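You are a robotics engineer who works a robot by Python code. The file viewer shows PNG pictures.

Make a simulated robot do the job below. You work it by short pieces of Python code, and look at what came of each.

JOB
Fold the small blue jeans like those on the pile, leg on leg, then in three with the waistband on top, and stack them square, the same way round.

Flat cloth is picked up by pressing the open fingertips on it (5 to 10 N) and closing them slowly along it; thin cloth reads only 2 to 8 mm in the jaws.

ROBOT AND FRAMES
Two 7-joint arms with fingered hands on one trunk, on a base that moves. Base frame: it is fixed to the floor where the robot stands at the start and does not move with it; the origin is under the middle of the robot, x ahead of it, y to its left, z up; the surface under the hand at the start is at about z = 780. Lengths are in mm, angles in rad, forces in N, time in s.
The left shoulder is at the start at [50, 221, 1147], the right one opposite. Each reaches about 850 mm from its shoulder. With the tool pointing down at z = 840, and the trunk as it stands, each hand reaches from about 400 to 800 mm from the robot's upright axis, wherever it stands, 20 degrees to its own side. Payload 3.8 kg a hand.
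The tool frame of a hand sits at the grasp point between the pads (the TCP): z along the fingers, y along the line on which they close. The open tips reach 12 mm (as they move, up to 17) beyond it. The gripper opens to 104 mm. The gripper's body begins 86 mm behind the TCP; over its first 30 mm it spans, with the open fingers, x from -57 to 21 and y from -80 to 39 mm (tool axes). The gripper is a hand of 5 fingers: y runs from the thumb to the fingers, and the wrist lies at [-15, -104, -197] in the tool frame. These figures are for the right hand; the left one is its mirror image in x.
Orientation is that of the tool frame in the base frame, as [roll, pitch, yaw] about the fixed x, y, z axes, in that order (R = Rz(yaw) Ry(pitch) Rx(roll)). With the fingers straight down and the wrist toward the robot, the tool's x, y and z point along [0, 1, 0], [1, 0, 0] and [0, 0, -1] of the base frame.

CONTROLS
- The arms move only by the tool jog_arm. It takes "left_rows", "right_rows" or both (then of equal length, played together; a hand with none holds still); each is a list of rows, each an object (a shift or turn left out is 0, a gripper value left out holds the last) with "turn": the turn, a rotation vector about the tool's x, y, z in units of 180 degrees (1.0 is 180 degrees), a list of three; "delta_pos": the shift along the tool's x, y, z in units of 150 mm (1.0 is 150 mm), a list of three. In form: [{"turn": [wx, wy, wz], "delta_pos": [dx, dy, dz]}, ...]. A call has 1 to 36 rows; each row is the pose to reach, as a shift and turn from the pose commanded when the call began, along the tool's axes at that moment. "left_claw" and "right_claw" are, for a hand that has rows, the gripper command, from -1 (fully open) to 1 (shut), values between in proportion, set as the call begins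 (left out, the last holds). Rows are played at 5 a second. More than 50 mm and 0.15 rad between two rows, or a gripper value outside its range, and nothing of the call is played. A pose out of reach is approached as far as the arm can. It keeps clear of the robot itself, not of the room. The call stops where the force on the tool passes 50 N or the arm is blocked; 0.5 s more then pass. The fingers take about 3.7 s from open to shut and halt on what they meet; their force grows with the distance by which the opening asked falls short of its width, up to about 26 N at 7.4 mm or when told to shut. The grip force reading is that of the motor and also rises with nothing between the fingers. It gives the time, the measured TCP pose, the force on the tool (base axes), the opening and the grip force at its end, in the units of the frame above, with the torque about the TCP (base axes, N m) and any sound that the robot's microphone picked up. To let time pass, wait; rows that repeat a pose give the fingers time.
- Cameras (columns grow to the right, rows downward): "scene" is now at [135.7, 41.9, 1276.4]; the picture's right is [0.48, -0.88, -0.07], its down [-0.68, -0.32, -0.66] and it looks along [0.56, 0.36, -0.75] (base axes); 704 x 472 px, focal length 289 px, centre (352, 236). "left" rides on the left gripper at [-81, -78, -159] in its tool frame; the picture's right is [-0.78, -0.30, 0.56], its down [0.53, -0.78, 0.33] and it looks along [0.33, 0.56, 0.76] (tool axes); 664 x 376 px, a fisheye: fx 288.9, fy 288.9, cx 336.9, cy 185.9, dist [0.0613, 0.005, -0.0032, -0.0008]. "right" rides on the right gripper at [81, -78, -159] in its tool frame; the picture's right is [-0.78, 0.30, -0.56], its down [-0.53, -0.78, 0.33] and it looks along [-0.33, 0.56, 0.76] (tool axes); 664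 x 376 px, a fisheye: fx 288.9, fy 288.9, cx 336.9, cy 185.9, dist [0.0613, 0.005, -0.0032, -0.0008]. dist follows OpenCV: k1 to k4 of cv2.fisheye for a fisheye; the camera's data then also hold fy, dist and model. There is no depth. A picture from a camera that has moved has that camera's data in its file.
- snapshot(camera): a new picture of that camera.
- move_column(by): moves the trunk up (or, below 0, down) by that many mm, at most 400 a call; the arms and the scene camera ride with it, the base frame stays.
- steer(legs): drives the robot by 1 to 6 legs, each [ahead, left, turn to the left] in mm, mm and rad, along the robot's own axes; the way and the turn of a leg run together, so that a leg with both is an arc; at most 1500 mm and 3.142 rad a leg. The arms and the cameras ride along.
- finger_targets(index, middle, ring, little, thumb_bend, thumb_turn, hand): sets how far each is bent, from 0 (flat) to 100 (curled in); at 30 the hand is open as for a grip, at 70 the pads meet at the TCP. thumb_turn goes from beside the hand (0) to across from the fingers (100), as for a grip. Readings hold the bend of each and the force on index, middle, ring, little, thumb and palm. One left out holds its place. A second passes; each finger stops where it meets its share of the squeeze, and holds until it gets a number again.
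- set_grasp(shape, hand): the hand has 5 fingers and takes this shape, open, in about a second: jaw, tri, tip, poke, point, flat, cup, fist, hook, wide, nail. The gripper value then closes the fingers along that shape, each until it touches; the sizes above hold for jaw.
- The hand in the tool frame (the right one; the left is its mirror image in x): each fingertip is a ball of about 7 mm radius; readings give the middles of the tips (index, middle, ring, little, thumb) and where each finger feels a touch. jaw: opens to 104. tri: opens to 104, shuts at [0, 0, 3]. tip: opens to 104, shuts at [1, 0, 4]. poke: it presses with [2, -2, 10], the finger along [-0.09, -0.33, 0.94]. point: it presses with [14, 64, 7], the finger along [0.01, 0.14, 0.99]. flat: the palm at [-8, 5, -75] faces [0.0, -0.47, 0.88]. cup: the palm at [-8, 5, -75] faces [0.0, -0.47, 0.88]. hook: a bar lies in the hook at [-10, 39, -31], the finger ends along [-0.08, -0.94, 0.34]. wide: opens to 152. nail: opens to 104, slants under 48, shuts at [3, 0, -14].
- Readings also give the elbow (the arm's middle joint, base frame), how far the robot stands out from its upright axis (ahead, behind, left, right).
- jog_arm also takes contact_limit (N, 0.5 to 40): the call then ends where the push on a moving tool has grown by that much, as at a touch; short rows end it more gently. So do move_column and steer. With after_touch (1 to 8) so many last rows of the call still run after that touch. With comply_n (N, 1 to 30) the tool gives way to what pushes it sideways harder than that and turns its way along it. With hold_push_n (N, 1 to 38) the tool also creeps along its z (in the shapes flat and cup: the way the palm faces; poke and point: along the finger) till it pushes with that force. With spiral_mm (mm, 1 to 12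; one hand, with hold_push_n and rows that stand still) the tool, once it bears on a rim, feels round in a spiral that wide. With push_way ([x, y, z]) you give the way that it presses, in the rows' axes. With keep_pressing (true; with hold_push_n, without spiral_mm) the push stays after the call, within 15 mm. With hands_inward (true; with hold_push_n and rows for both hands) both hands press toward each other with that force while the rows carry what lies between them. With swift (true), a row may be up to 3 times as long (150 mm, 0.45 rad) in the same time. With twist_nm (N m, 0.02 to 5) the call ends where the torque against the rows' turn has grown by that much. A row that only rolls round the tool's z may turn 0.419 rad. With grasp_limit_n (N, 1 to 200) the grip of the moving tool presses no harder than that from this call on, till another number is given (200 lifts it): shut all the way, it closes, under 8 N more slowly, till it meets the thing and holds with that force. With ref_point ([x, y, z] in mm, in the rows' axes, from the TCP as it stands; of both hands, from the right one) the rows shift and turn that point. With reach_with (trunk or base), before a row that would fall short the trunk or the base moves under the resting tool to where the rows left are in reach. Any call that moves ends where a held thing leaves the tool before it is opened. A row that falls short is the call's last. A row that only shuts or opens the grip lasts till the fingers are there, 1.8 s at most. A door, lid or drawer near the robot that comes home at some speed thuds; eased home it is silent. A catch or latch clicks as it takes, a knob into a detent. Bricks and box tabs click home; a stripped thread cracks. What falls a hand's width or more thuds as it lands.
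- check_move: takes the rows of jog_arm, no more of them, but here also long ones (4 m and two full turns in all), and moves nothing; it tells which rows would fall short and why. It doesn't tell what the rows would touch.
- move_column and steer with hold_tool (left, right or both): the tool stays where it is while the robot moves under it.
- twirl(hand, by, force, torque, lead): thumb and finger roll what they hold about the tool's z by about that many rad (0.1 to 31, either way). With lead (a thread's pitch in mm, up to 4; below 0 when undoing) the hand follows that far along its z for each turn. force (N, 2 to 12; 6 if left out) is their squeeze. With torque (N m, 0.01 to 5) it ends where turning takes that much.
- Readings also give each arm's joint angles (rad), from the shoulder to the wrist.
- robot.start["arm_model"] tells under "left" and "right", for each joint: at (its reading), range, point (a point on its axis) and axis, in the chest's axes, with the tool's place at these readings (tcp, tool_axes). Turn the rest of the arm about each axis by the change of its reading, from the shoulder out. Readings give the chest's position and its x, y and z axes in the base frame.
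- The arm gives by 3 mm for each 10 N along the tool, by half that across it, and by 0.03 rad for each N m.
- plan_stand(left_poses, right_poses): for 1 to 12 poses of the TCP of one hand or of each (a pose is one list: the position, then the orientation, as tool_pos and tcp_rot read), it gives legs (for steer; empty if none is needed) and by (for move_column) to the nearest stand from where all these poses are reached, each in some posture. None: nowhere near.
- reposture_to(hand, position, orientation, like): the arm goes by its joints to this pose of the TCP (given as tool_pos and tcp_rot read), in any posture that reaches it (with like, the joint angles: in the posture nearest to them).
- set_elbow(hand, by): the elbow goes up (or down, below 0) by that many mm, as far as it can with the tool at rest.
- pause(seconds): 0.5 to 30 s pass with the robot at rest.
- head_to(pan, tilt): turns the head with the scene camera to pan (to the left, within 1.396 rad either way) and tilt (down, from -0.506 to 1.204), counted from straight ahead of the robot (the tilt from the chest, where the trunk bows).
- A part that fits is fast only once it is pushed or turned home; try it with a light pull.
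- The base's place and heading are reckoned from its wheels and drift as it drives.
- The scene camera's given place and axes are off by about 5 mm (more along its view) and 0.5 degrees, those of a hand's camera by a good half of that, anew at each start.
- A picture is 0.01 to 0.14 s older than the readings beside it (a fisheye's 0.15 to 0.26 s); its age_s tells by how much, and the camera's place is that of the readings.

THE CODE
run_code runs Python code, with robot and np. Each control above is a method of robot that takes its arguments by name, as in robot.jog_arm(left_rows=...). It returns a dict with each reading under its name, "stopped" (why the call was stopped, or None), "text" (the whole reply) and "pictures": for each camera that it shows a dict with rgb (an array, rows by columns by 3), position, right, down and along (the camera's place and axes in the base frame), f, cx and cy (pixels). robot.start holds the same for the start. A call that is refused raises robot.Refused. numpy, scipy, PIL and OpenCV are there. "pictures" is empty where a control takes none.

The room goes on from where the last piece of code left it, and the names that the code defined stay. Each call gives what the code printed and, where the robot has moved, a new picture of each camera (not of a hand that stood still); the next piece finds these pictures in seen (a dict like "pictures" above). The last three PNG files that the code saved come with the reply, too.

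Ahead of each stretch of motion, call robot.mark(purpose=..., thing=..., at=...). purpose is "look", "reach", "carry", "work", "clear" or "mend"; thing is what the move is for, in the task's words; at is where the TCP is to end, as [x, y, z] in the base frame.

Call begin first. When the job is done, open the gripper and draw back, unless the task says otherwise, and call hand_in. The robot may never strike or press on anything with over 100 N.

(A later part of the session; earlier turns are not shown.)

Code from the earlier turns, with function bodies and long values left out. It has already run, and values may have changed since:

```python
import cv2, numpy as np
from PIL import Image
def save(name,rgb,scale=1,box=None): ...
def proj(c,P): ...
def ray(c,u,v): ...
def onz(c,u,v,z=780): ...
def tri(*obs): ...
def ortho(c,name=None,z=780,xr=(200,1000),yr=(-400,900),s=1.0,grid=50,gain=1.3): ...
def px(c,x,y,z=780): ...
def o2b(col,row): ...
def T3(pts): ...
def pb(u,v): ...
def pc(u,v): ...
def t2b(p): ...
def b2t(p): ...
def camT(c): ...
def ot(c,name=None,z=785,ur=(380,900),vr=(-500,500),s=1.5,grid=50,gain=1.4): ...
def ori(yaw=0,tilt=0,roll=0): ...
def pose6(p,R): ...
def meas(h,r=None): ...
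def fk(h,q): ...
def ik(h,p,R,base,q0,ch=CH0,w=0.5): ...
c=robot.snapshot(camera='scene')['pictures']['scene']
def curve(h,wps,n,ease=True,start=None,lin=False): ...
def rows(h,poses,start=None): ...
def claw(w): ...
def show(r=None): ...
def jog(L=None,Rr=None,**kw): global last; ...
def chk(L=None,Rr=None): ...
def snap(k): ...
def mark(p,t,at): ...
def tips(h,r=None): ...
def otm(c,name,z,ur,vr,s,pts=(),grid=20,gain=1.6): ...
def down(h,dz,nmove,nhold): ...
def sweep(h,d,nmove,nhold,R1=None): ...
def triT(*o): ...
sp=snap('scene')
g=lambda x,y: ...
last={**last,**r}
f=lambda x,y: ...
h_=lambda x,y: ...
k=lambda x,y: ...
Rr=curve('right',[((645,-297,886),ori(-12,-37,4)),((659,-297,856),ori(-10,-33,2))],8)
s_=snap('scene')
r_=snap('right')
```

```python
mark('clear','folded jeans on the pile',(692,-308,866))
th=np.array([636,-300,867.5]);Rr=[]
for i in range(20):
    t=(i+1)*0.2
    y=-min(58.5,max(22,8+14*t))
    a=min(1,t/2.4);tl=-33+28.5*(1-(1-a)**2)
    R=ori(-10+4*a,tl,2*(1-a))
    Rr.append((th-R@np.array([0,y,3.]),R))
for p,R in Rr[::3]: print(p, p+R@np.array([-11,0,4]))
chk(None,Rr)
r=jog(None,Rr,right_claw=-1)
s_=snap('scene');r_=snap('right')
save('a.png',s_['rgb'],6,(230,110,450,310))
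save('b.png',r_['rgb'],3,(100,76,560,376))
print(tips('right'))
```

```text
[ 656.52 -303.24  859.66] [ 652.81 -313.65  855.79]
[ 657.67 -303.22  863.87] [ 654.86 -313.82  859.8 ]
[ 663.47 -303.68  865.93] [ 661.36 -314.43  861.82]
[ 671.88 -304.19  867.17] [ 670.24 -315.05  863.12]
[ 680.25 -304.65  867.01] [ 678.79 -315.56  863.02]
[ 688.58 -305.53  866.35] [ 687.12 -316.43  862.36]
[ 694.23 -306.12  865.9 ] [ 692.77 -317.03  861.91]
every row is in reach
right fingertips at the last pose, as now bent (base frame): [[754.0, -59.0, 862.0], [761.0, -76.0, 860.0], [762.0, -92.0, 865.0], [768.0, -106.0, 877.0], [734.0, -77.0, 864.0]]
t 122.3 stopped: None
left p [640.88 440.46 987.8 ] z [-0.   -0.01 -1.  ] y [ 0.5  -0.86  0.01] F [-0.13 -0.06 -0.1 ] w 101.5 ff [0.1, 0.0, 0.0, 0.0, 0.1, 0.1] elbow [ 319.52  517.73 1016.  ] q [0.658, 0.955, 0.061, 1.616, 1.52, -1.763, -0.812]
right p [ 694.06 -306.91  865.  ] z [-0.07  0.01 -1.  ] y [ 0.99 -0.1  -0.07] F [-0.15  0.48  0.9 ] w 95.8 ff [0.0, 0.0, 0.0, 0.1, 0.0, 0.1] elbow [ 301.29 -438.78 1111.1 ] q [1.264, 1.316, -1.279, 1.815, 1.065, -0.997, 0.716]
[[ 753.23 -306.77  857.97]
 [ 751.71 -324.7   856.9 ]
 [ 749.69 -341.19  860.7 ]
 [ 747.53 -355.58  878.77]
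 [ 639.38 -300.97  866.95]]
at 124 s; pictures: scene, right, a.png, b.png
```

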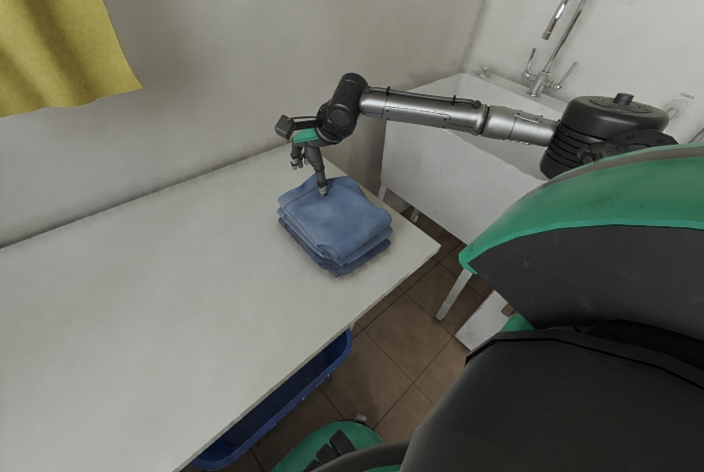

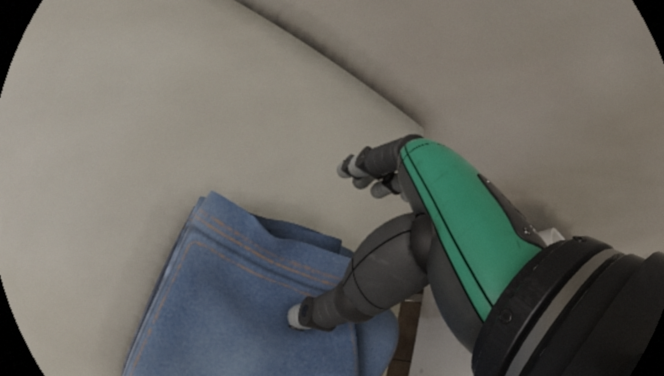

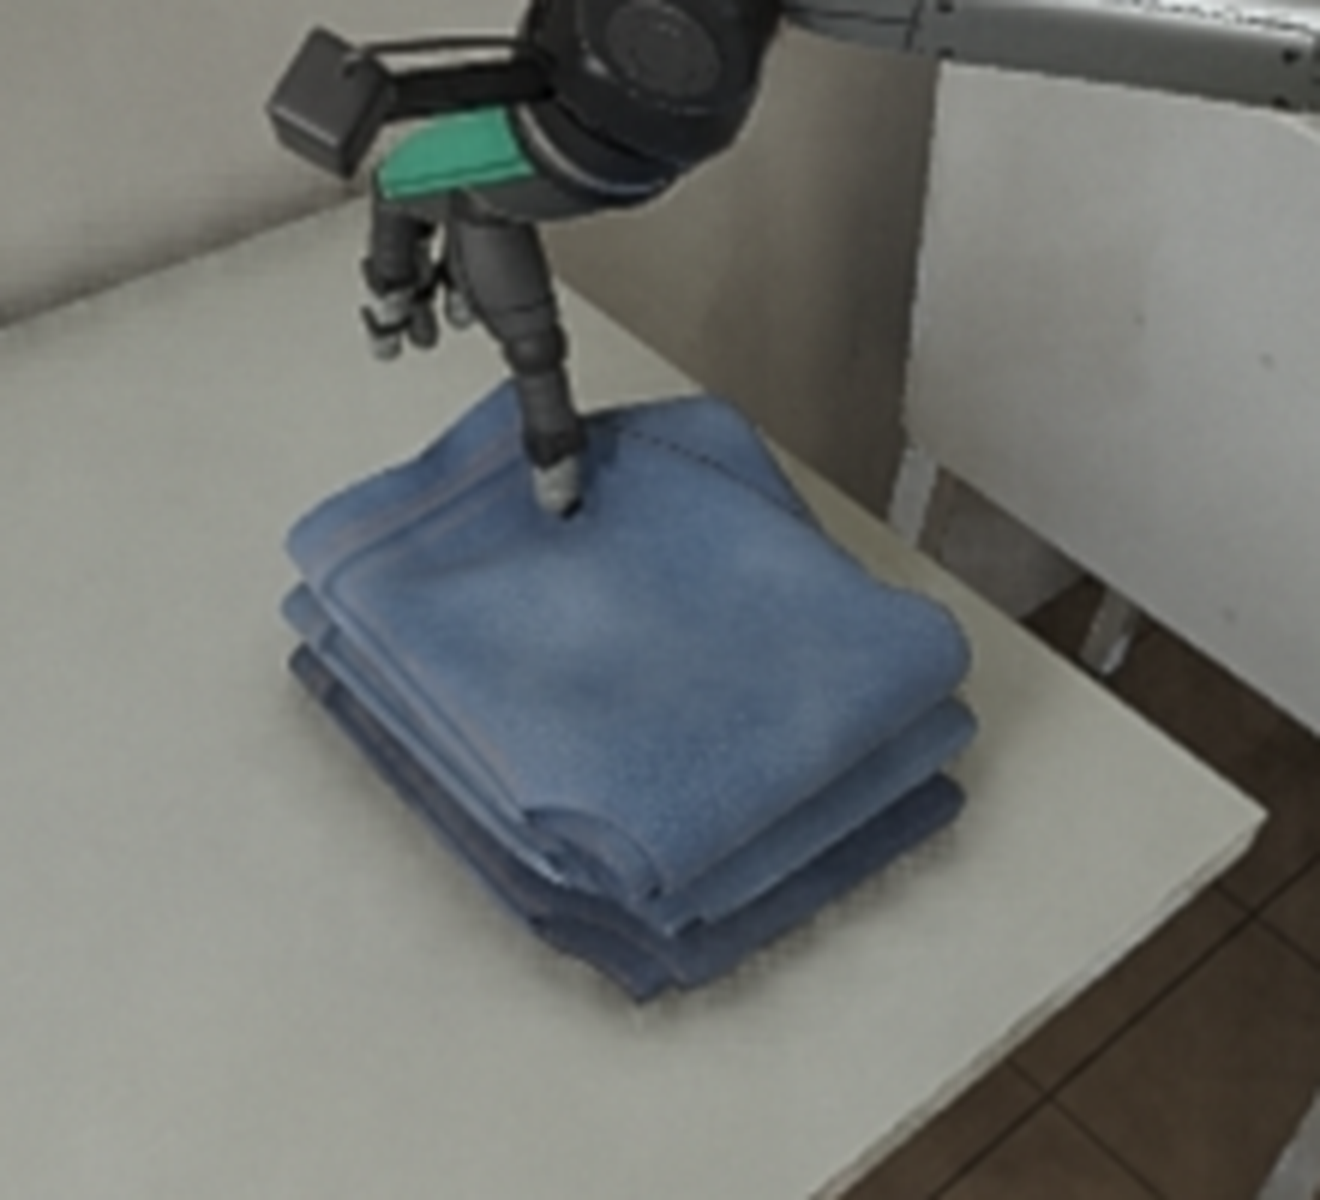

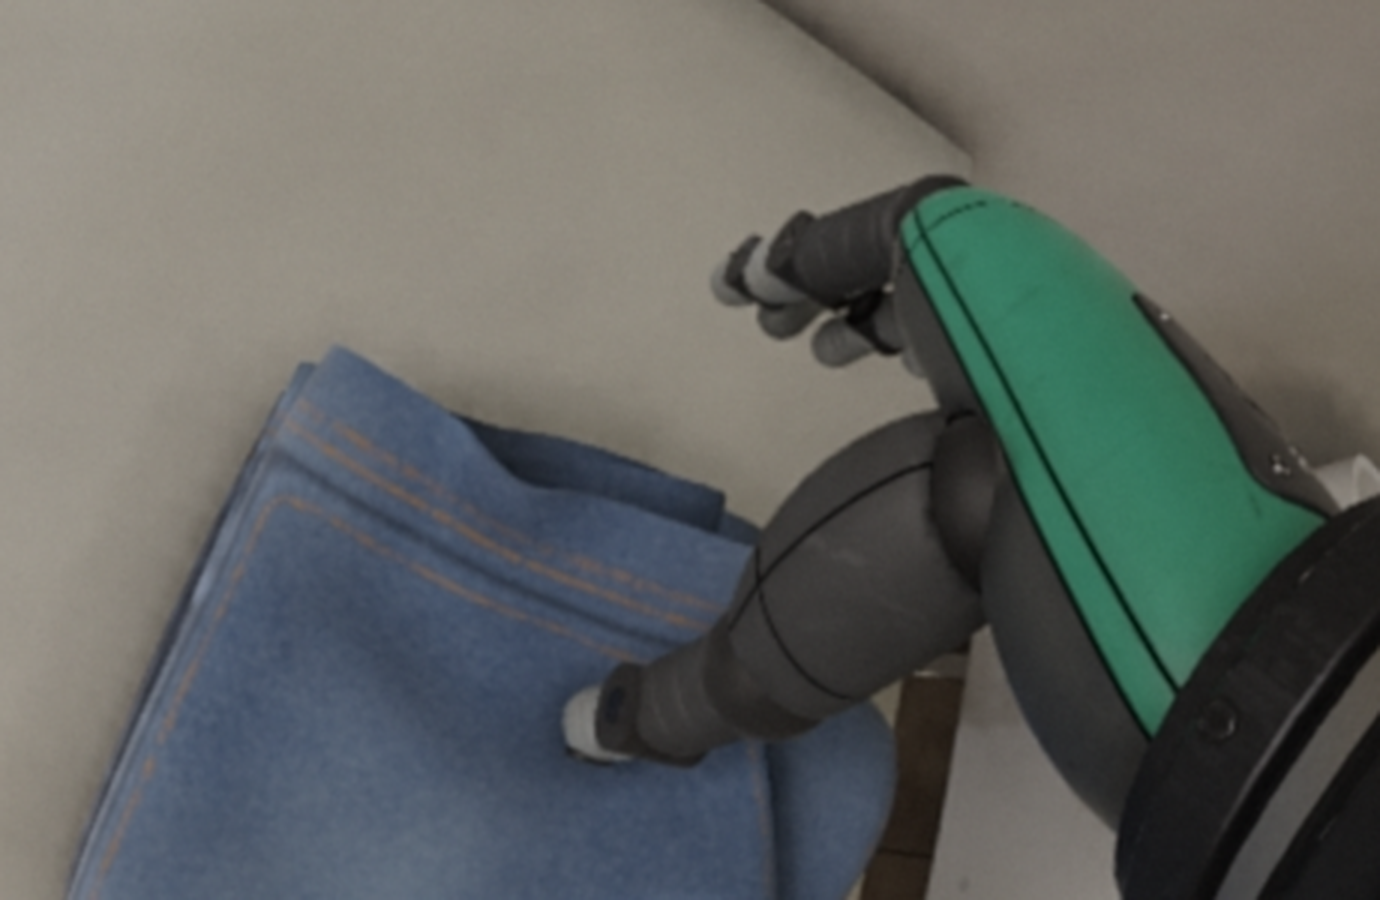

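```python
mark('clear','folded jeans on the pile',(660,-400,1010))
Rr=curve('right',[((694,-308,915),ori(-6,-4)),((660,-400,1010),ori(0,0))],10)
chk(None,Rr)
r=jog(None,Rr)
s_=snap('scene');r_=snap('right')
save('a.png',s_['rgb'],8,(260,160,420,290))
ot(r_,'b.png',z=855,ur=(440,760),vr=(-460,-160),s=3.5,grid=20)
save('c.png',r_['rgb'],5,(120,150,400,376))
print(b2t(r_['position']))
```

```text
every row is in reach
right fingertips at the last pose, as now bent (base frame): [[807.0, -140.0, 1007.0], [814.0, -156.0, 1006.0], [818.0, -172.0, 1010.0], [821.0, -187.0, 1029.0], [700.0, -183.0, 1008.0]]
t 127.4 stopped: None
left p [640.79 440.17 987.9 ] z [-0.   -0.01 -1.  ] y [ 0.5  -0.86  0.01] F [-0.32  0.   -0.2 ] w 101.5 ff [0.1, 0.1, 0.0, 0.0, 0.1, 0.0] elbow [ 319.52  517.73 1016.  ] q [0.658, 0.955, 0.061, 1.616, 1.52, -1.763, -0.812]
right p [ 659.17 -399.82 1010.  ] z [ 0.  0. -1.] y [ 1. -0.  0.] F [ 0.1   0.28 -0.1 ] w 99.0 ff [0.0, 0.0, 0.1, 0.0, 0.0, 0.0] elbow [ 232.23 -455.67 1153.  ] q [1.388, 1.585, -1.077, 1.801, 1.47, -1.105, 0.246]
[ 581.1  -320.54 1170.3 ]
at 127 s; pictures: scene, right, a.png, b.png, c.png
```

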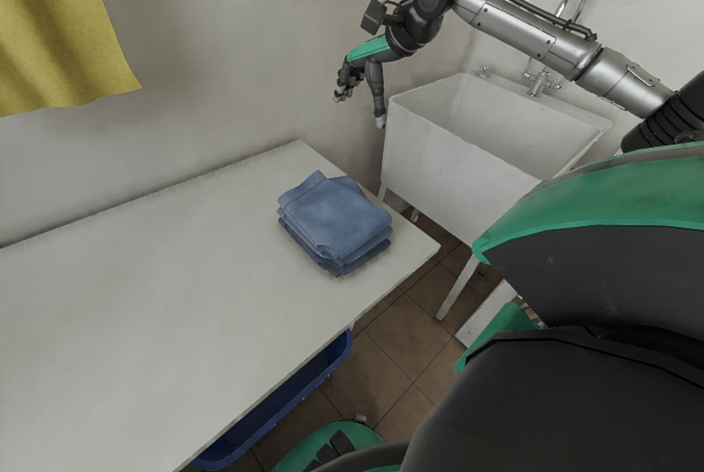

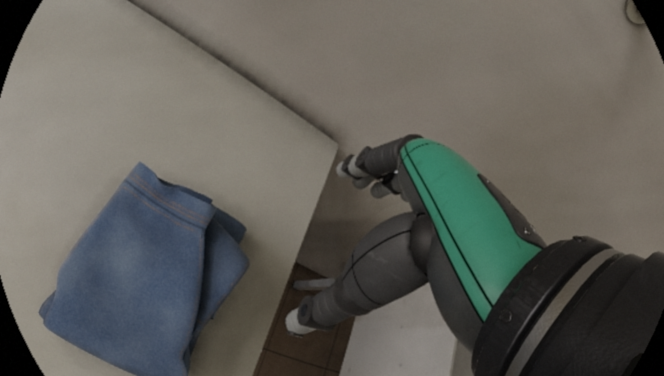

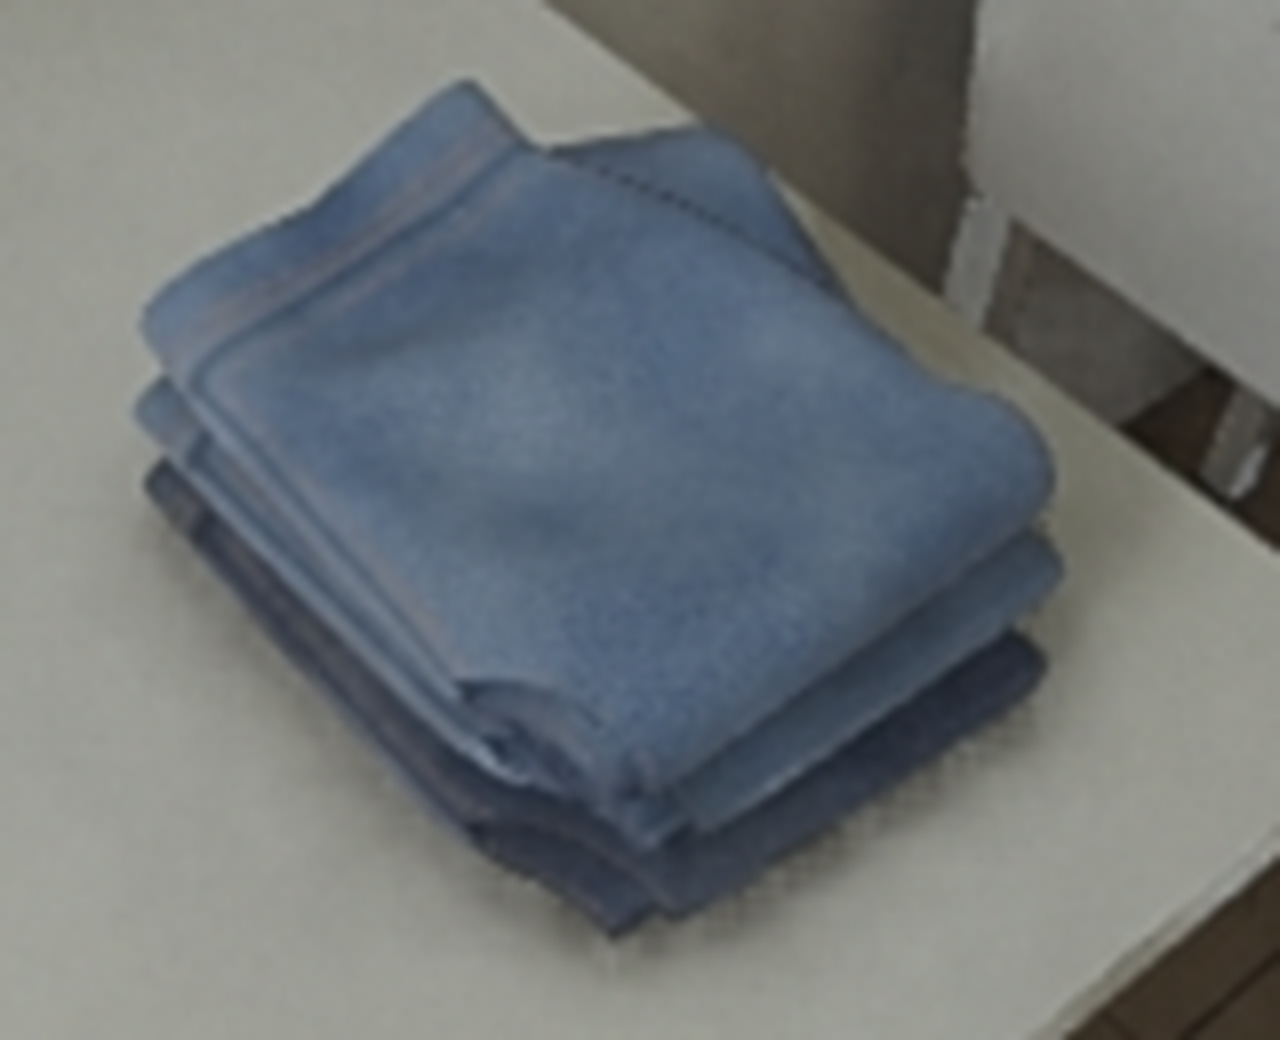

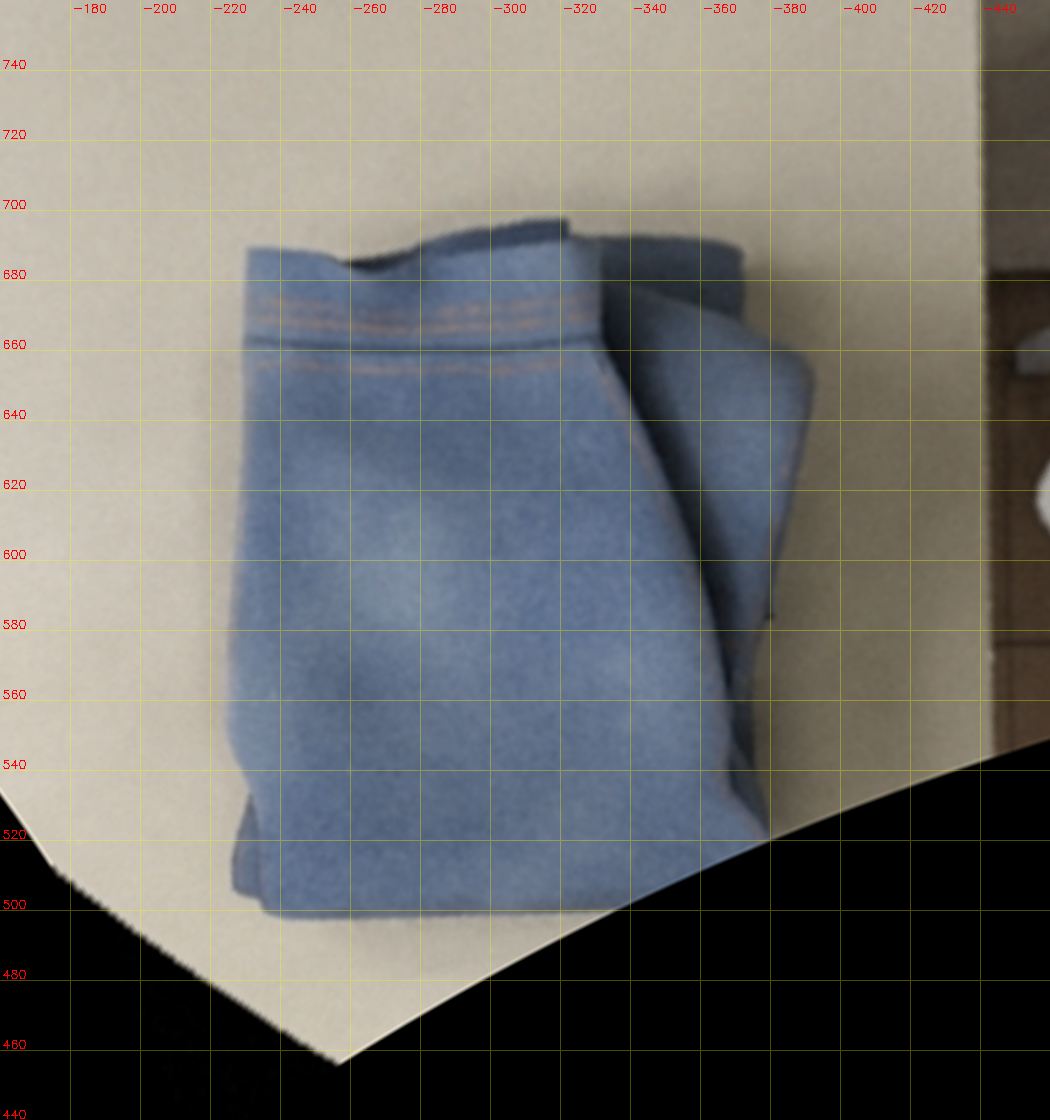

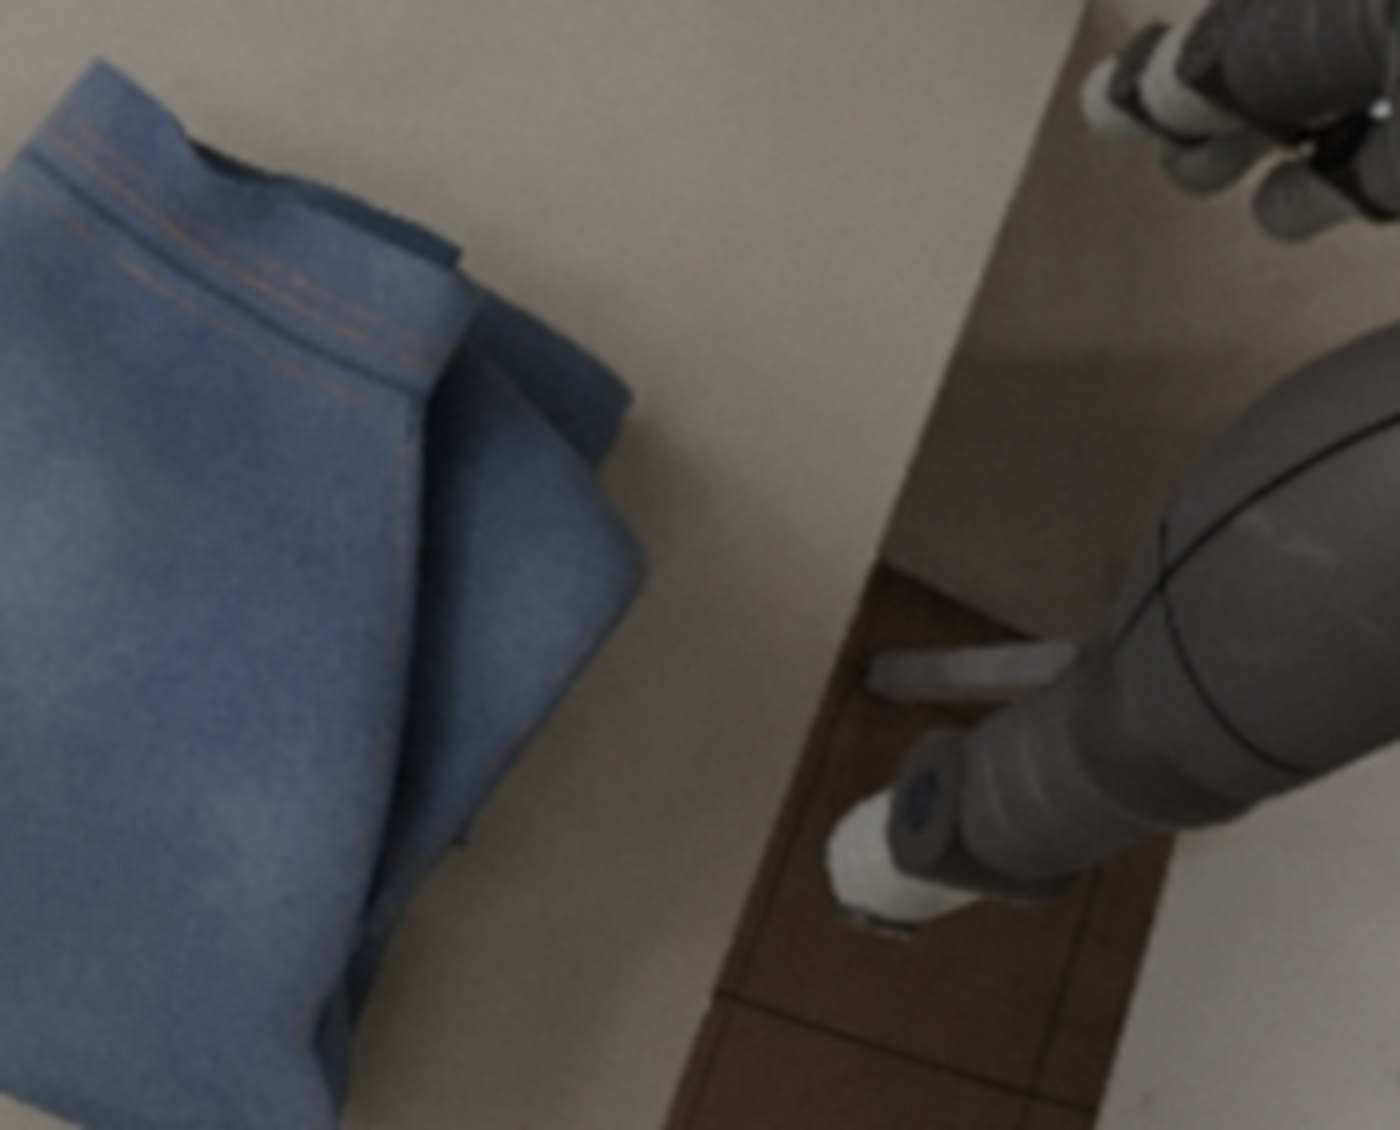

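```python
a=lambda x,y:(s_,260+x/8-.5,160+y/8-.5)
b=lambda x,y:(r_,120+x/5-.5,150+y/5-.5)
print('band right corner',triT(a(468,82),b(478,288)))
print('band right seam',triT(a(528,150),b(428,392)))
print('band left corner',triT(a(143,320),b(100,58)))
print('knee corner',triT(a(715,130),b(645,565)))
foot=b2t(onz(s_,440,318,0));print('sink foot',foot)
def onv(c,x,y,v):
    d=b2t(ray(c,x,y));o=b2t(c['position']);return o+d*(v-o[1])/d[1]
for v in(foot[1]+60,foot[1]): print(onv(s_,390,97,v),onv(s_,545,182,v),onv(s_,485,252,v))
print(triT((s_,390,97),(c,676,123)))
for T,R in [((700,-420,900),ori(70,25)),((690,-420,890),ori(60,35)),((720,-400,890),ori(90,25)),((700,-400,880),ori(80,35))]:
    print(T,'cam',np.array(T)+R@[81,-78,-159],'wrist',np.array(T)+R@[-15,-104,-197]);chk(None,[(T,R)])
```

```text
band right corner (array([ 681.  , -326.25,  892.87]), array([3.1, 3.1]))
band right seam (array([ 659.59, -328.75,  883.11]), array([2.2, 2.2]))
band left corner (array([ 693.3 , -227.67,  851.1 ]), array([3.1, 3.1]))
knee corner (array([ 651.8 , -388.23,  868.73]), array([0.4, 0.4]))
sink foot [ 360.02 -827.48    0.  ]
[ 869.45 -767.48  876.9 ] [ 345.85 -767.48  870.81] [ 363.42 -767.48  569.99]
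[ 915.56 -827.48  845.73] [ 350.97 -827.48  839.16] [ 369.91 -827.48  514.78]
(array([ 978.82, -910.83,  804.11]), array([1.5, 1.5]))
(700, -420, 900) cam [ 576.72 -521.87 1011.14] wrist [ 653.38 -591.94 1034.59]
every row is in reach
right fingertips at the last pose, as now bent (base frame): [[794.0, -116.0, 922.0], [811.0, -115.0, 922.0], [828.0, -118.0, 925.0], [842.0, -128.0, 942.0], [798.0, -224.0, 874.0]]
(690, -420, 890) cam [ 542.31 -513.81  975.51] wrist [ 603.9  -599.13  991.72]
every row is in reach
right fingertips at the last pose, as now bent (base frame): [[793.0, -124.0, 922.0], [810.0, -126.0, 921.0], [826.0, -132.0, 924.0], [838.0, -147.0, 939.0], [780.0, -221.0, 855.0]]
(720, -400, 890) cam [ 639.   -537.89 1001.14] wrist [ 735.   -577.51 1024.59]
right hand would fall short: row 1 (row 1: the arm is stretched; short by 28.0 mm and 0.332 rad; no clear posture reaches the last pose from here; it does with the base 100.0 mm ahead and 0.0 to the left and the trunk moved by -150.0; it does with the tool turned by [-0.244, -0.436, -0.157] rad about the base axes; with reach_with the robot looks for a place from which the rows are in reach)
right fingertips at the last pose, as now bent (base frame): [[788.0, -96.0, 912.0], [803.0, -89.0, 912.0], [820.0, -86.0, 915.0], [837.0, -90.0, 931.0], [828.0, -196.0, 864.0]]
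(700, -400, 880) cam [ 593.3  -538.67  965.51] wrist [ 680.36 -597.78  981.72]
right hand would fall short: row 1 (row 1: the arm is stretched; short by 19.0 mm and 0.209 rad; the last pose is in reach with the trunk moved by -100.0 mm; with reach_with the robot looks for a place from which the rows are in reach)
right fingertips at the last pose, as now bent (base frame): [[778.0, -104.0, 911.0], [795.0, -100.0, 911.0], [812.0, -100.0, 914.0], [829.0, -110.0, 929.0], [800.0, -199.0, 845.0]]
at 127 s; pictures: scene
```

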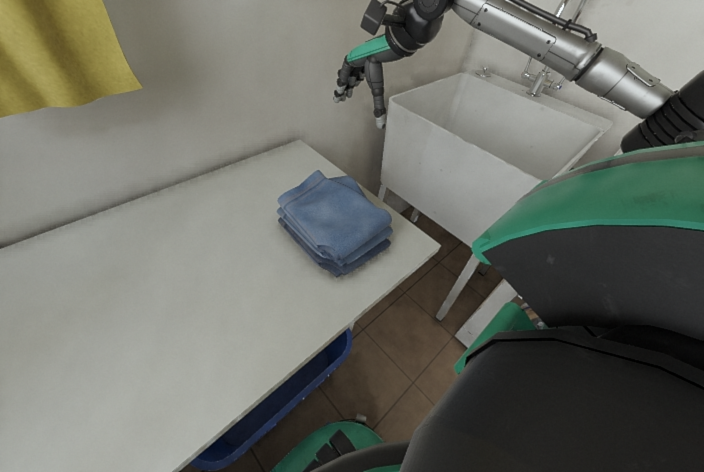

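```python
mark('mend','tucked knee fold of the jeans',(700,-440,890))
Rr=curve('right',[((690,-440,950),ori(35,18)),((700,-440,892),ori(62,33))],13)
chk(None,Rr)
```

```text
right hand would fall short: row 13 (row 13: the arm is stretched; short by 5.0 mm and 0.052 rad; the last pose is in reach with the trunk moved by -150.0 mm; with reach_with the robot looks for a place from which the rows are in reach)
right fingertips at the last pose, as now bent (base frame): [[807.0, -139.0, 922.0], [824.0, -140.0, 922.0], [840.0, -146.0, 925.0], [853.0, -160.0, 940.0], [798.0, -238.0, 859.0]]
at 127 s; pictures: scene
```

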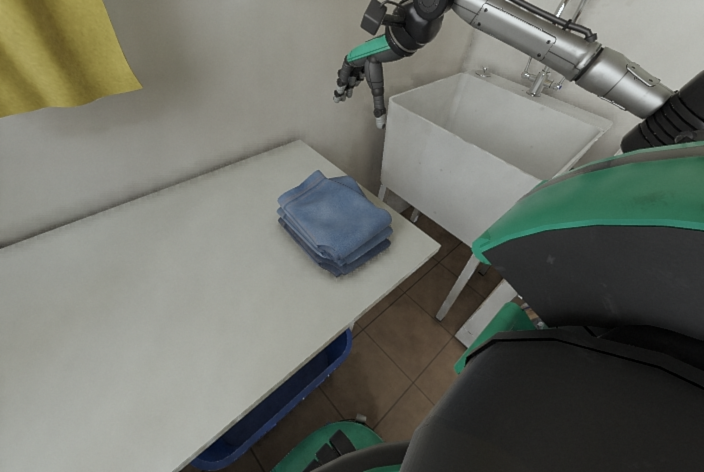

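```python
ot(s_,'a.png',z=0,ur=(-100,1000),vr=(-1300,300),s=0.8,grid=100,gain=1.8)
ot(sp,'b.png',z=0,ur=(-100,1000),vr=(-1300,300),s=0.8,grid=100,gain=1.8)
```

```text
at 127 s; pictures: a.png, b.png
```

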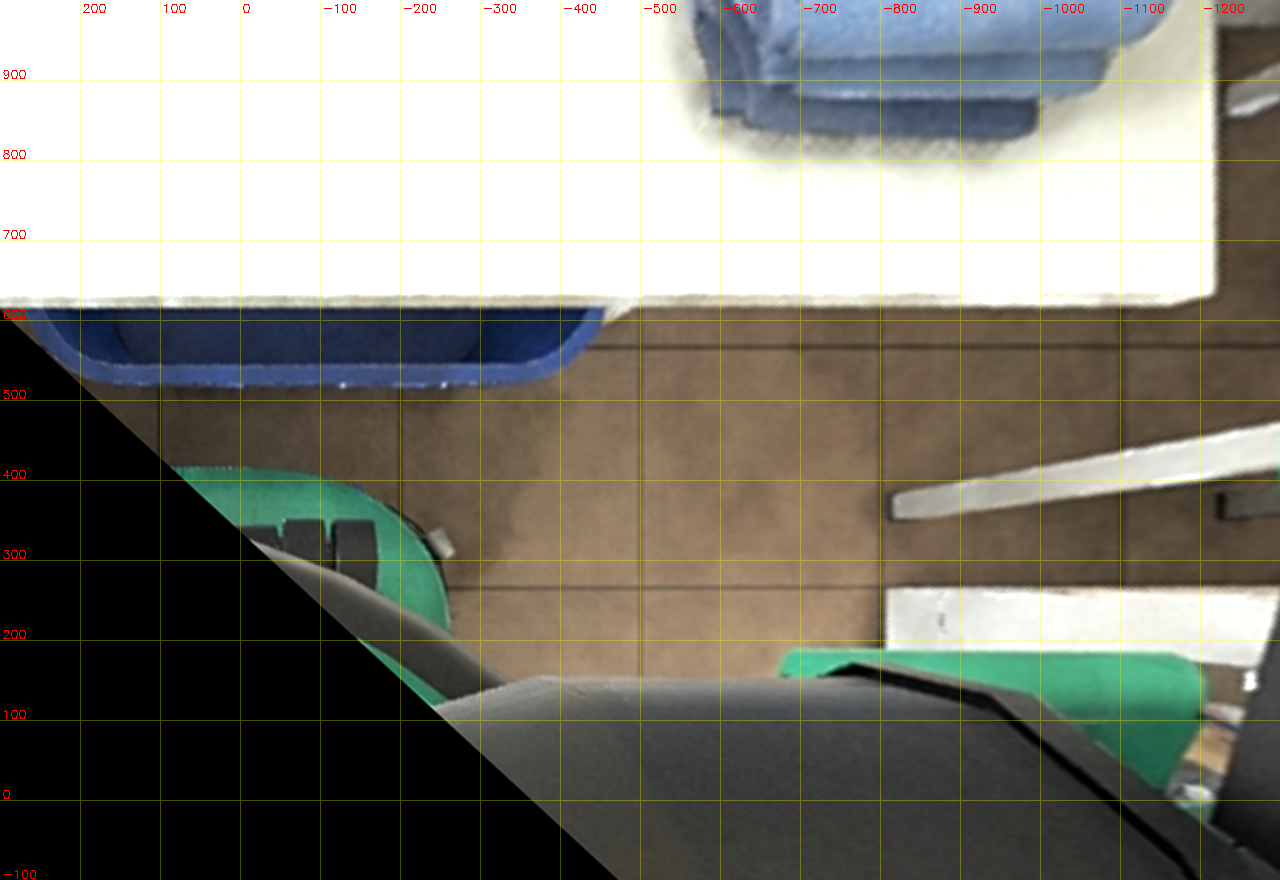

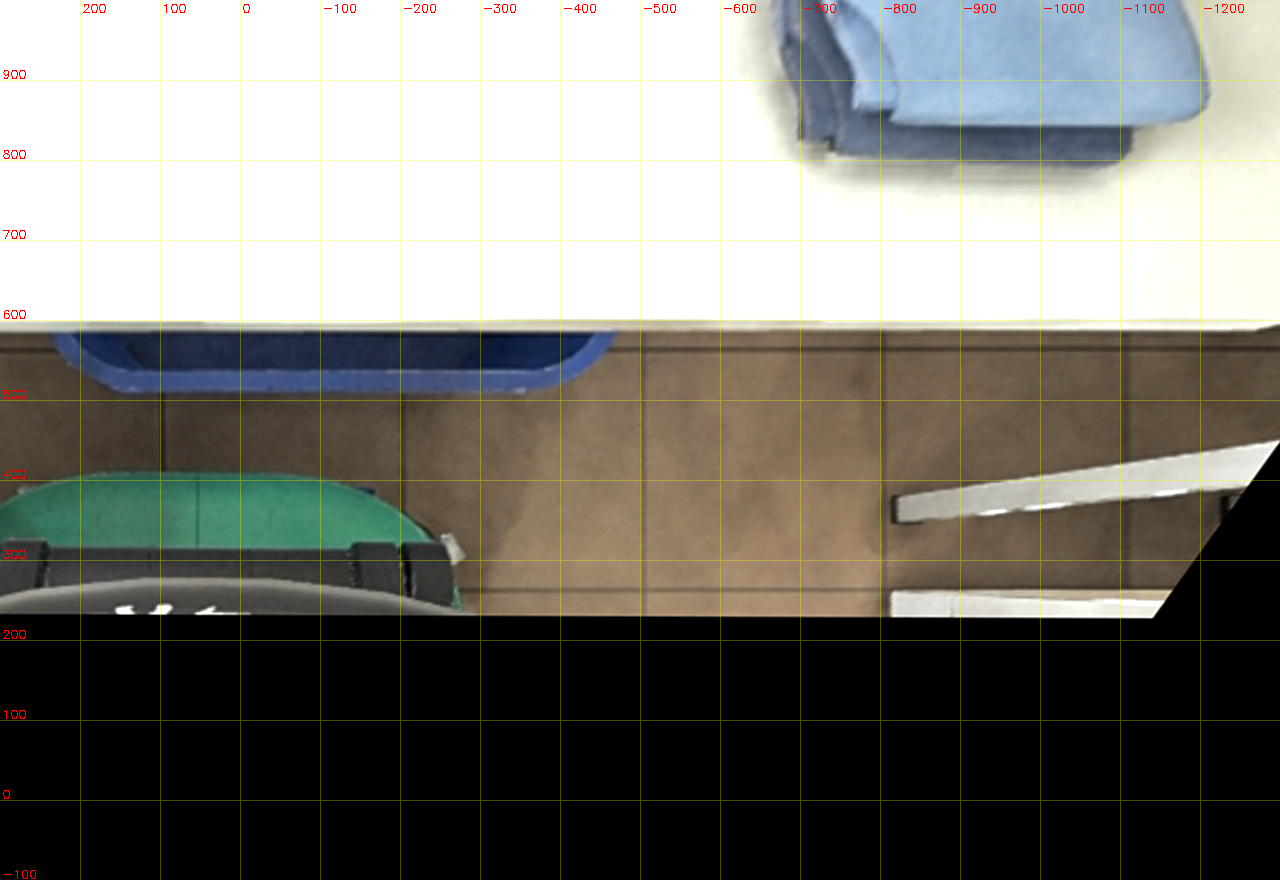

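```python
mark('mend','tucked knee fold of the jeans',(715,-450,890))
r=robot.steer(legs=[[0,-250,0]],hold_tool='right');last={**last,**r};show();print(b2t(list(last['robot x, y, heading'][:2])+[0]),last['robot x, y, heading'])
r=robot.head_to(pan=-0.25,tilt=0.8);last={**last,**r}
Rr=curve('right',[((695,-440,950),ori(42,18)),((715,-450,890),ori(78,33))],14)
chk(None,Rr)
```

```text
t 133.1 stopped: None
left p [641.38 186.26 987.8 ] z [-0.   -0.01 -1.  ] y [ 0.5  -0.87  0.01] F [-0.35 -0.09  0.1 ] w 101.5 ff [0.0, 0.0, 0.0, 0.0, 0.0, 0.0] elbow [ 320.3   263.76 1017.1 ] q [0.654, 0.953, 0.059, 1.614, 1.518, -1.761, -0.815]
right p [ 658.7  -403.36 1010.6 ] z [-0.  0. -1.] y [ 1.   -0.01 -0.  ] F [0.1  0.28 0.2 ] w 99.0 ff [0.0, 0.0, 0.1, 0.1, 0.0, 0.0] elbow [ 356.33 -667.85 1128.  ] q [1.497, 1.115, -1.148, 2.131, 1.079, -1.45, 0.967]
[ 157.21 -194.74    0.  ] [211.7, -133.5, 0.321]
every row is in reach
right fingertips at the last pose, as now bent (base frame): [[810.0, -145.0, 920.0], [827.0, -141.0, 919.0], [844.0, -142.0, 922.0], [860.0, -152.0, 937.0], [828.0, -243.0, 856.0]]
at 134 s; pictures: scene, right, left
```

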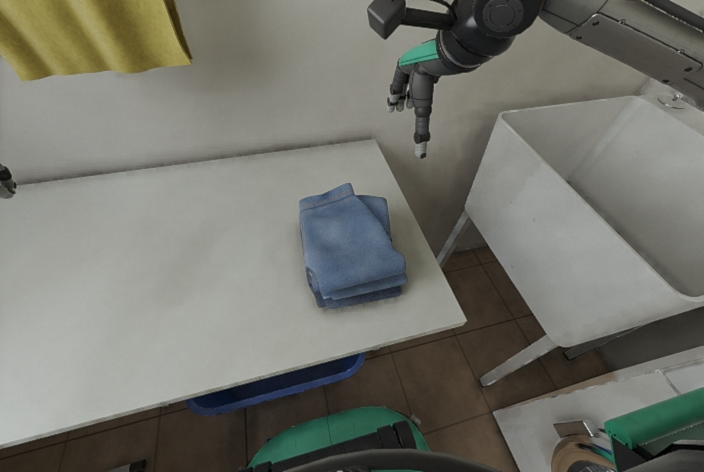

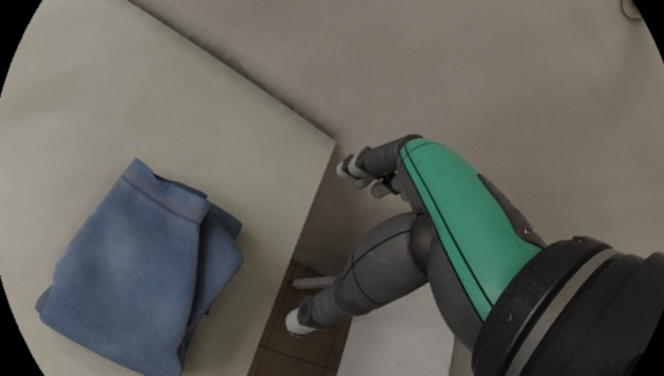

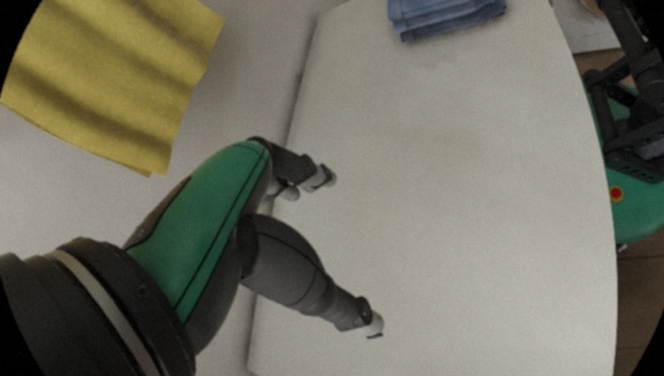

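```python
s_top=snap('scene');r_top=snap('right')
r=jog(None,Rr)
s_=snap('scene');r_=snap('right')
save('a.png',r_['rgb'],5,(130,100,430,376))
ot(r_top,'b.png',z=855,ur=(440,760),vr=(-460,-160),s=3,grid=20)
print(b2t(r_['position']))
```

```text
t 137.7 stopped: None
left p [641.41 186.04 987.8 ] z [-0.   -0.01 -1.  ] y [ 0.5  -0.87  0.01] F [-0.   -0.32  0.  ] w 101.5 ff [0.0, 0.0, 0.0, 0.1, 0.1, 0.0] elbow [ 319.32  263.99 1017.1 ] q [0.653, 0.953, 0.059, 1.614, 1.518, -1.759, -0.815]
right p [ 714.56 -449.9   889.5 ] z [ 0.11  0.54 -0.84] y [0.17 0.82 0.55] F [ 0.09 -0.03 -0.4 ] w 99.0 ff [0.1, 0.0, 0.1, 0.0, 0.0, 0.0] elbow [ 363.72 -643.11 1048.  ] q [1.059, 0.96, -0.988, 1.134, 2.485, -1.258, -1.593]
[ 603.57 -584.04  980.6 ]
at 138 s; pictures: scene, right, a.png, b.png
```

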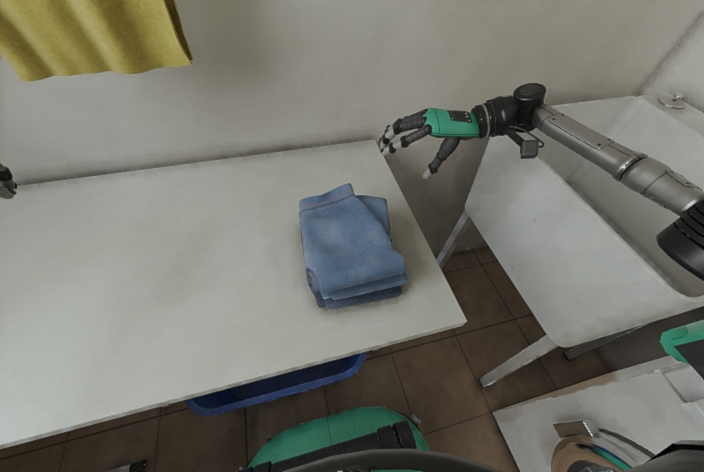

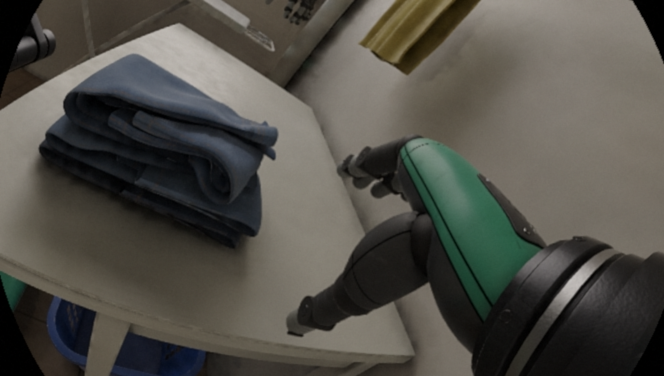

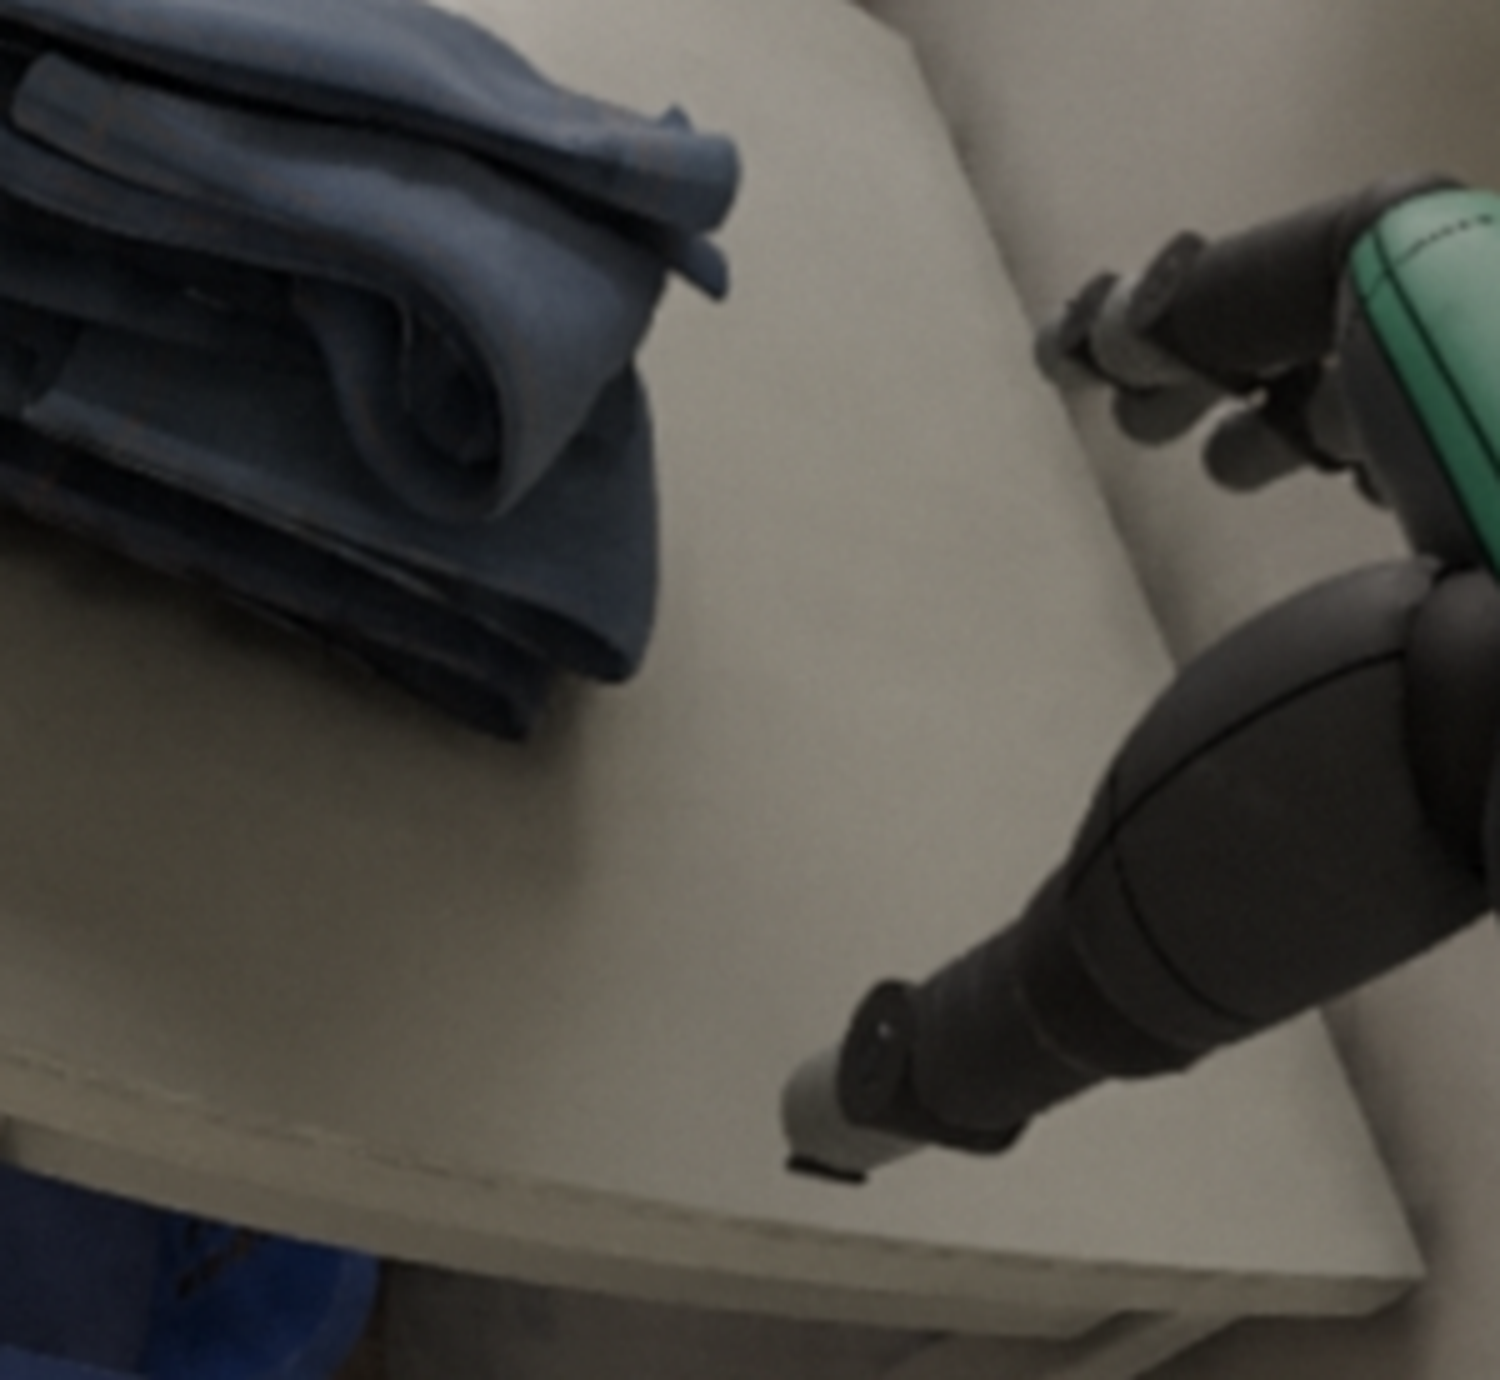

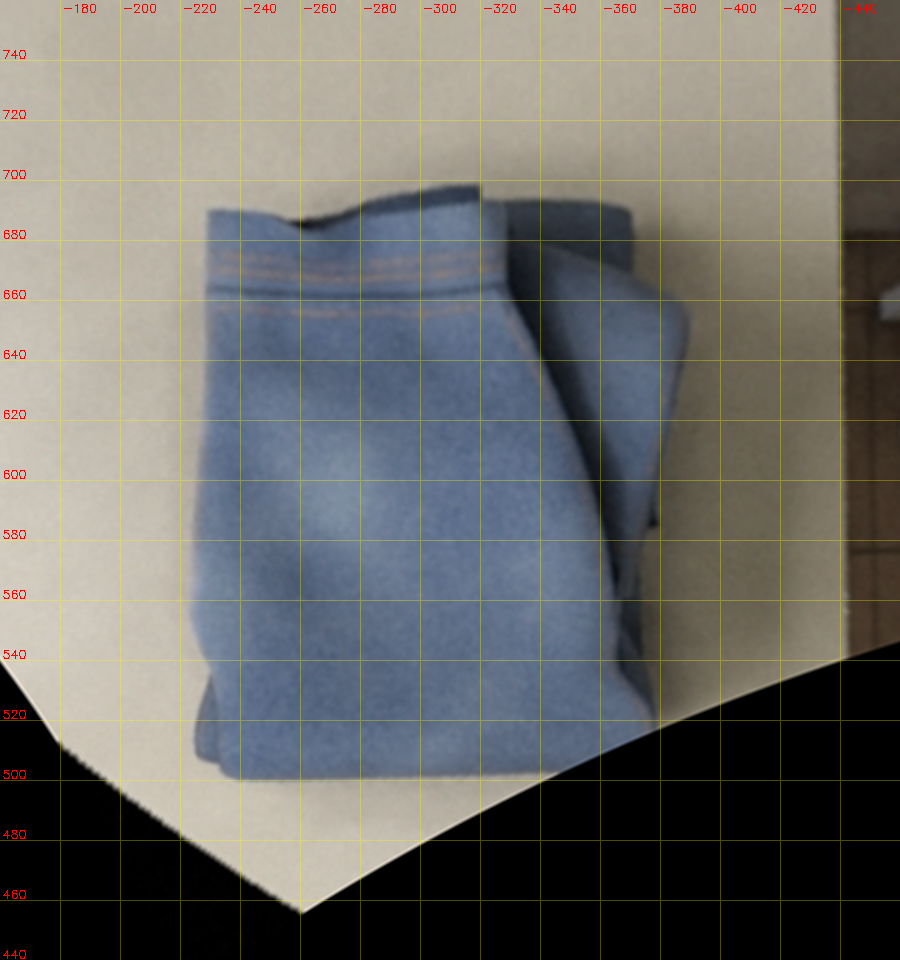

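```python
def side(c,name,v=-380,ur=(460,760),zr=(760,960),s=5,gam=0.55,grid=20):
    us=np.arange(ur[0],ur[1],1/s);zs=np.arange(zr[1],zr[0],-1/s)
    ZZ,UU=np.meshgrid(zs,us,indexing='ij')
    uv=proj(camT(c),np.stack([UU,np.full_like(UU,v),ZZ],-1)).astype(np.float32)
    im=cv2.remap(np.ascontiguousarray(c['rgb']).astype(np.float32),uv[...,0],uv[...,1],cv2.INTER_CUBIC)
    im=np.clip(255*(np.clip(im,0,255)/140)**gam,0,255).astype(np.uint8)
    for u in range(ur[0],ur[1],grid): cv2.putText(im,str(u),(int((u-ur[0])*s)+2,12),0,0.4,(255,0,0),1);cv2.line(im,(int((u-ur[0])*s),0),(int((u-ur[0])*s),20),(255,0,0),1)
    for z in range(zr[0],zr[1],grid): cv2.putText(im,str(z),(2,int((zr[1]-z)*s)-2),0,0.4,(255,0,0),1);cv2.line(im,(0,int((zr[1]-z)*s)),(30,int((zr[1]-z)*s)),(255,0,0),1)
    Image.fromarray(im).save(name)
def avg(k,n=6):
    cs=[snap(k) for _ in range(n)];d=dict(cs[0]);d['rgb']=np.mean([x['rgb'].astype(np.float32) for x in cs],0);return d
ra=avg('right')
side(ra,'a.png')
```

```text
at 138 s; pictures: a.png
```

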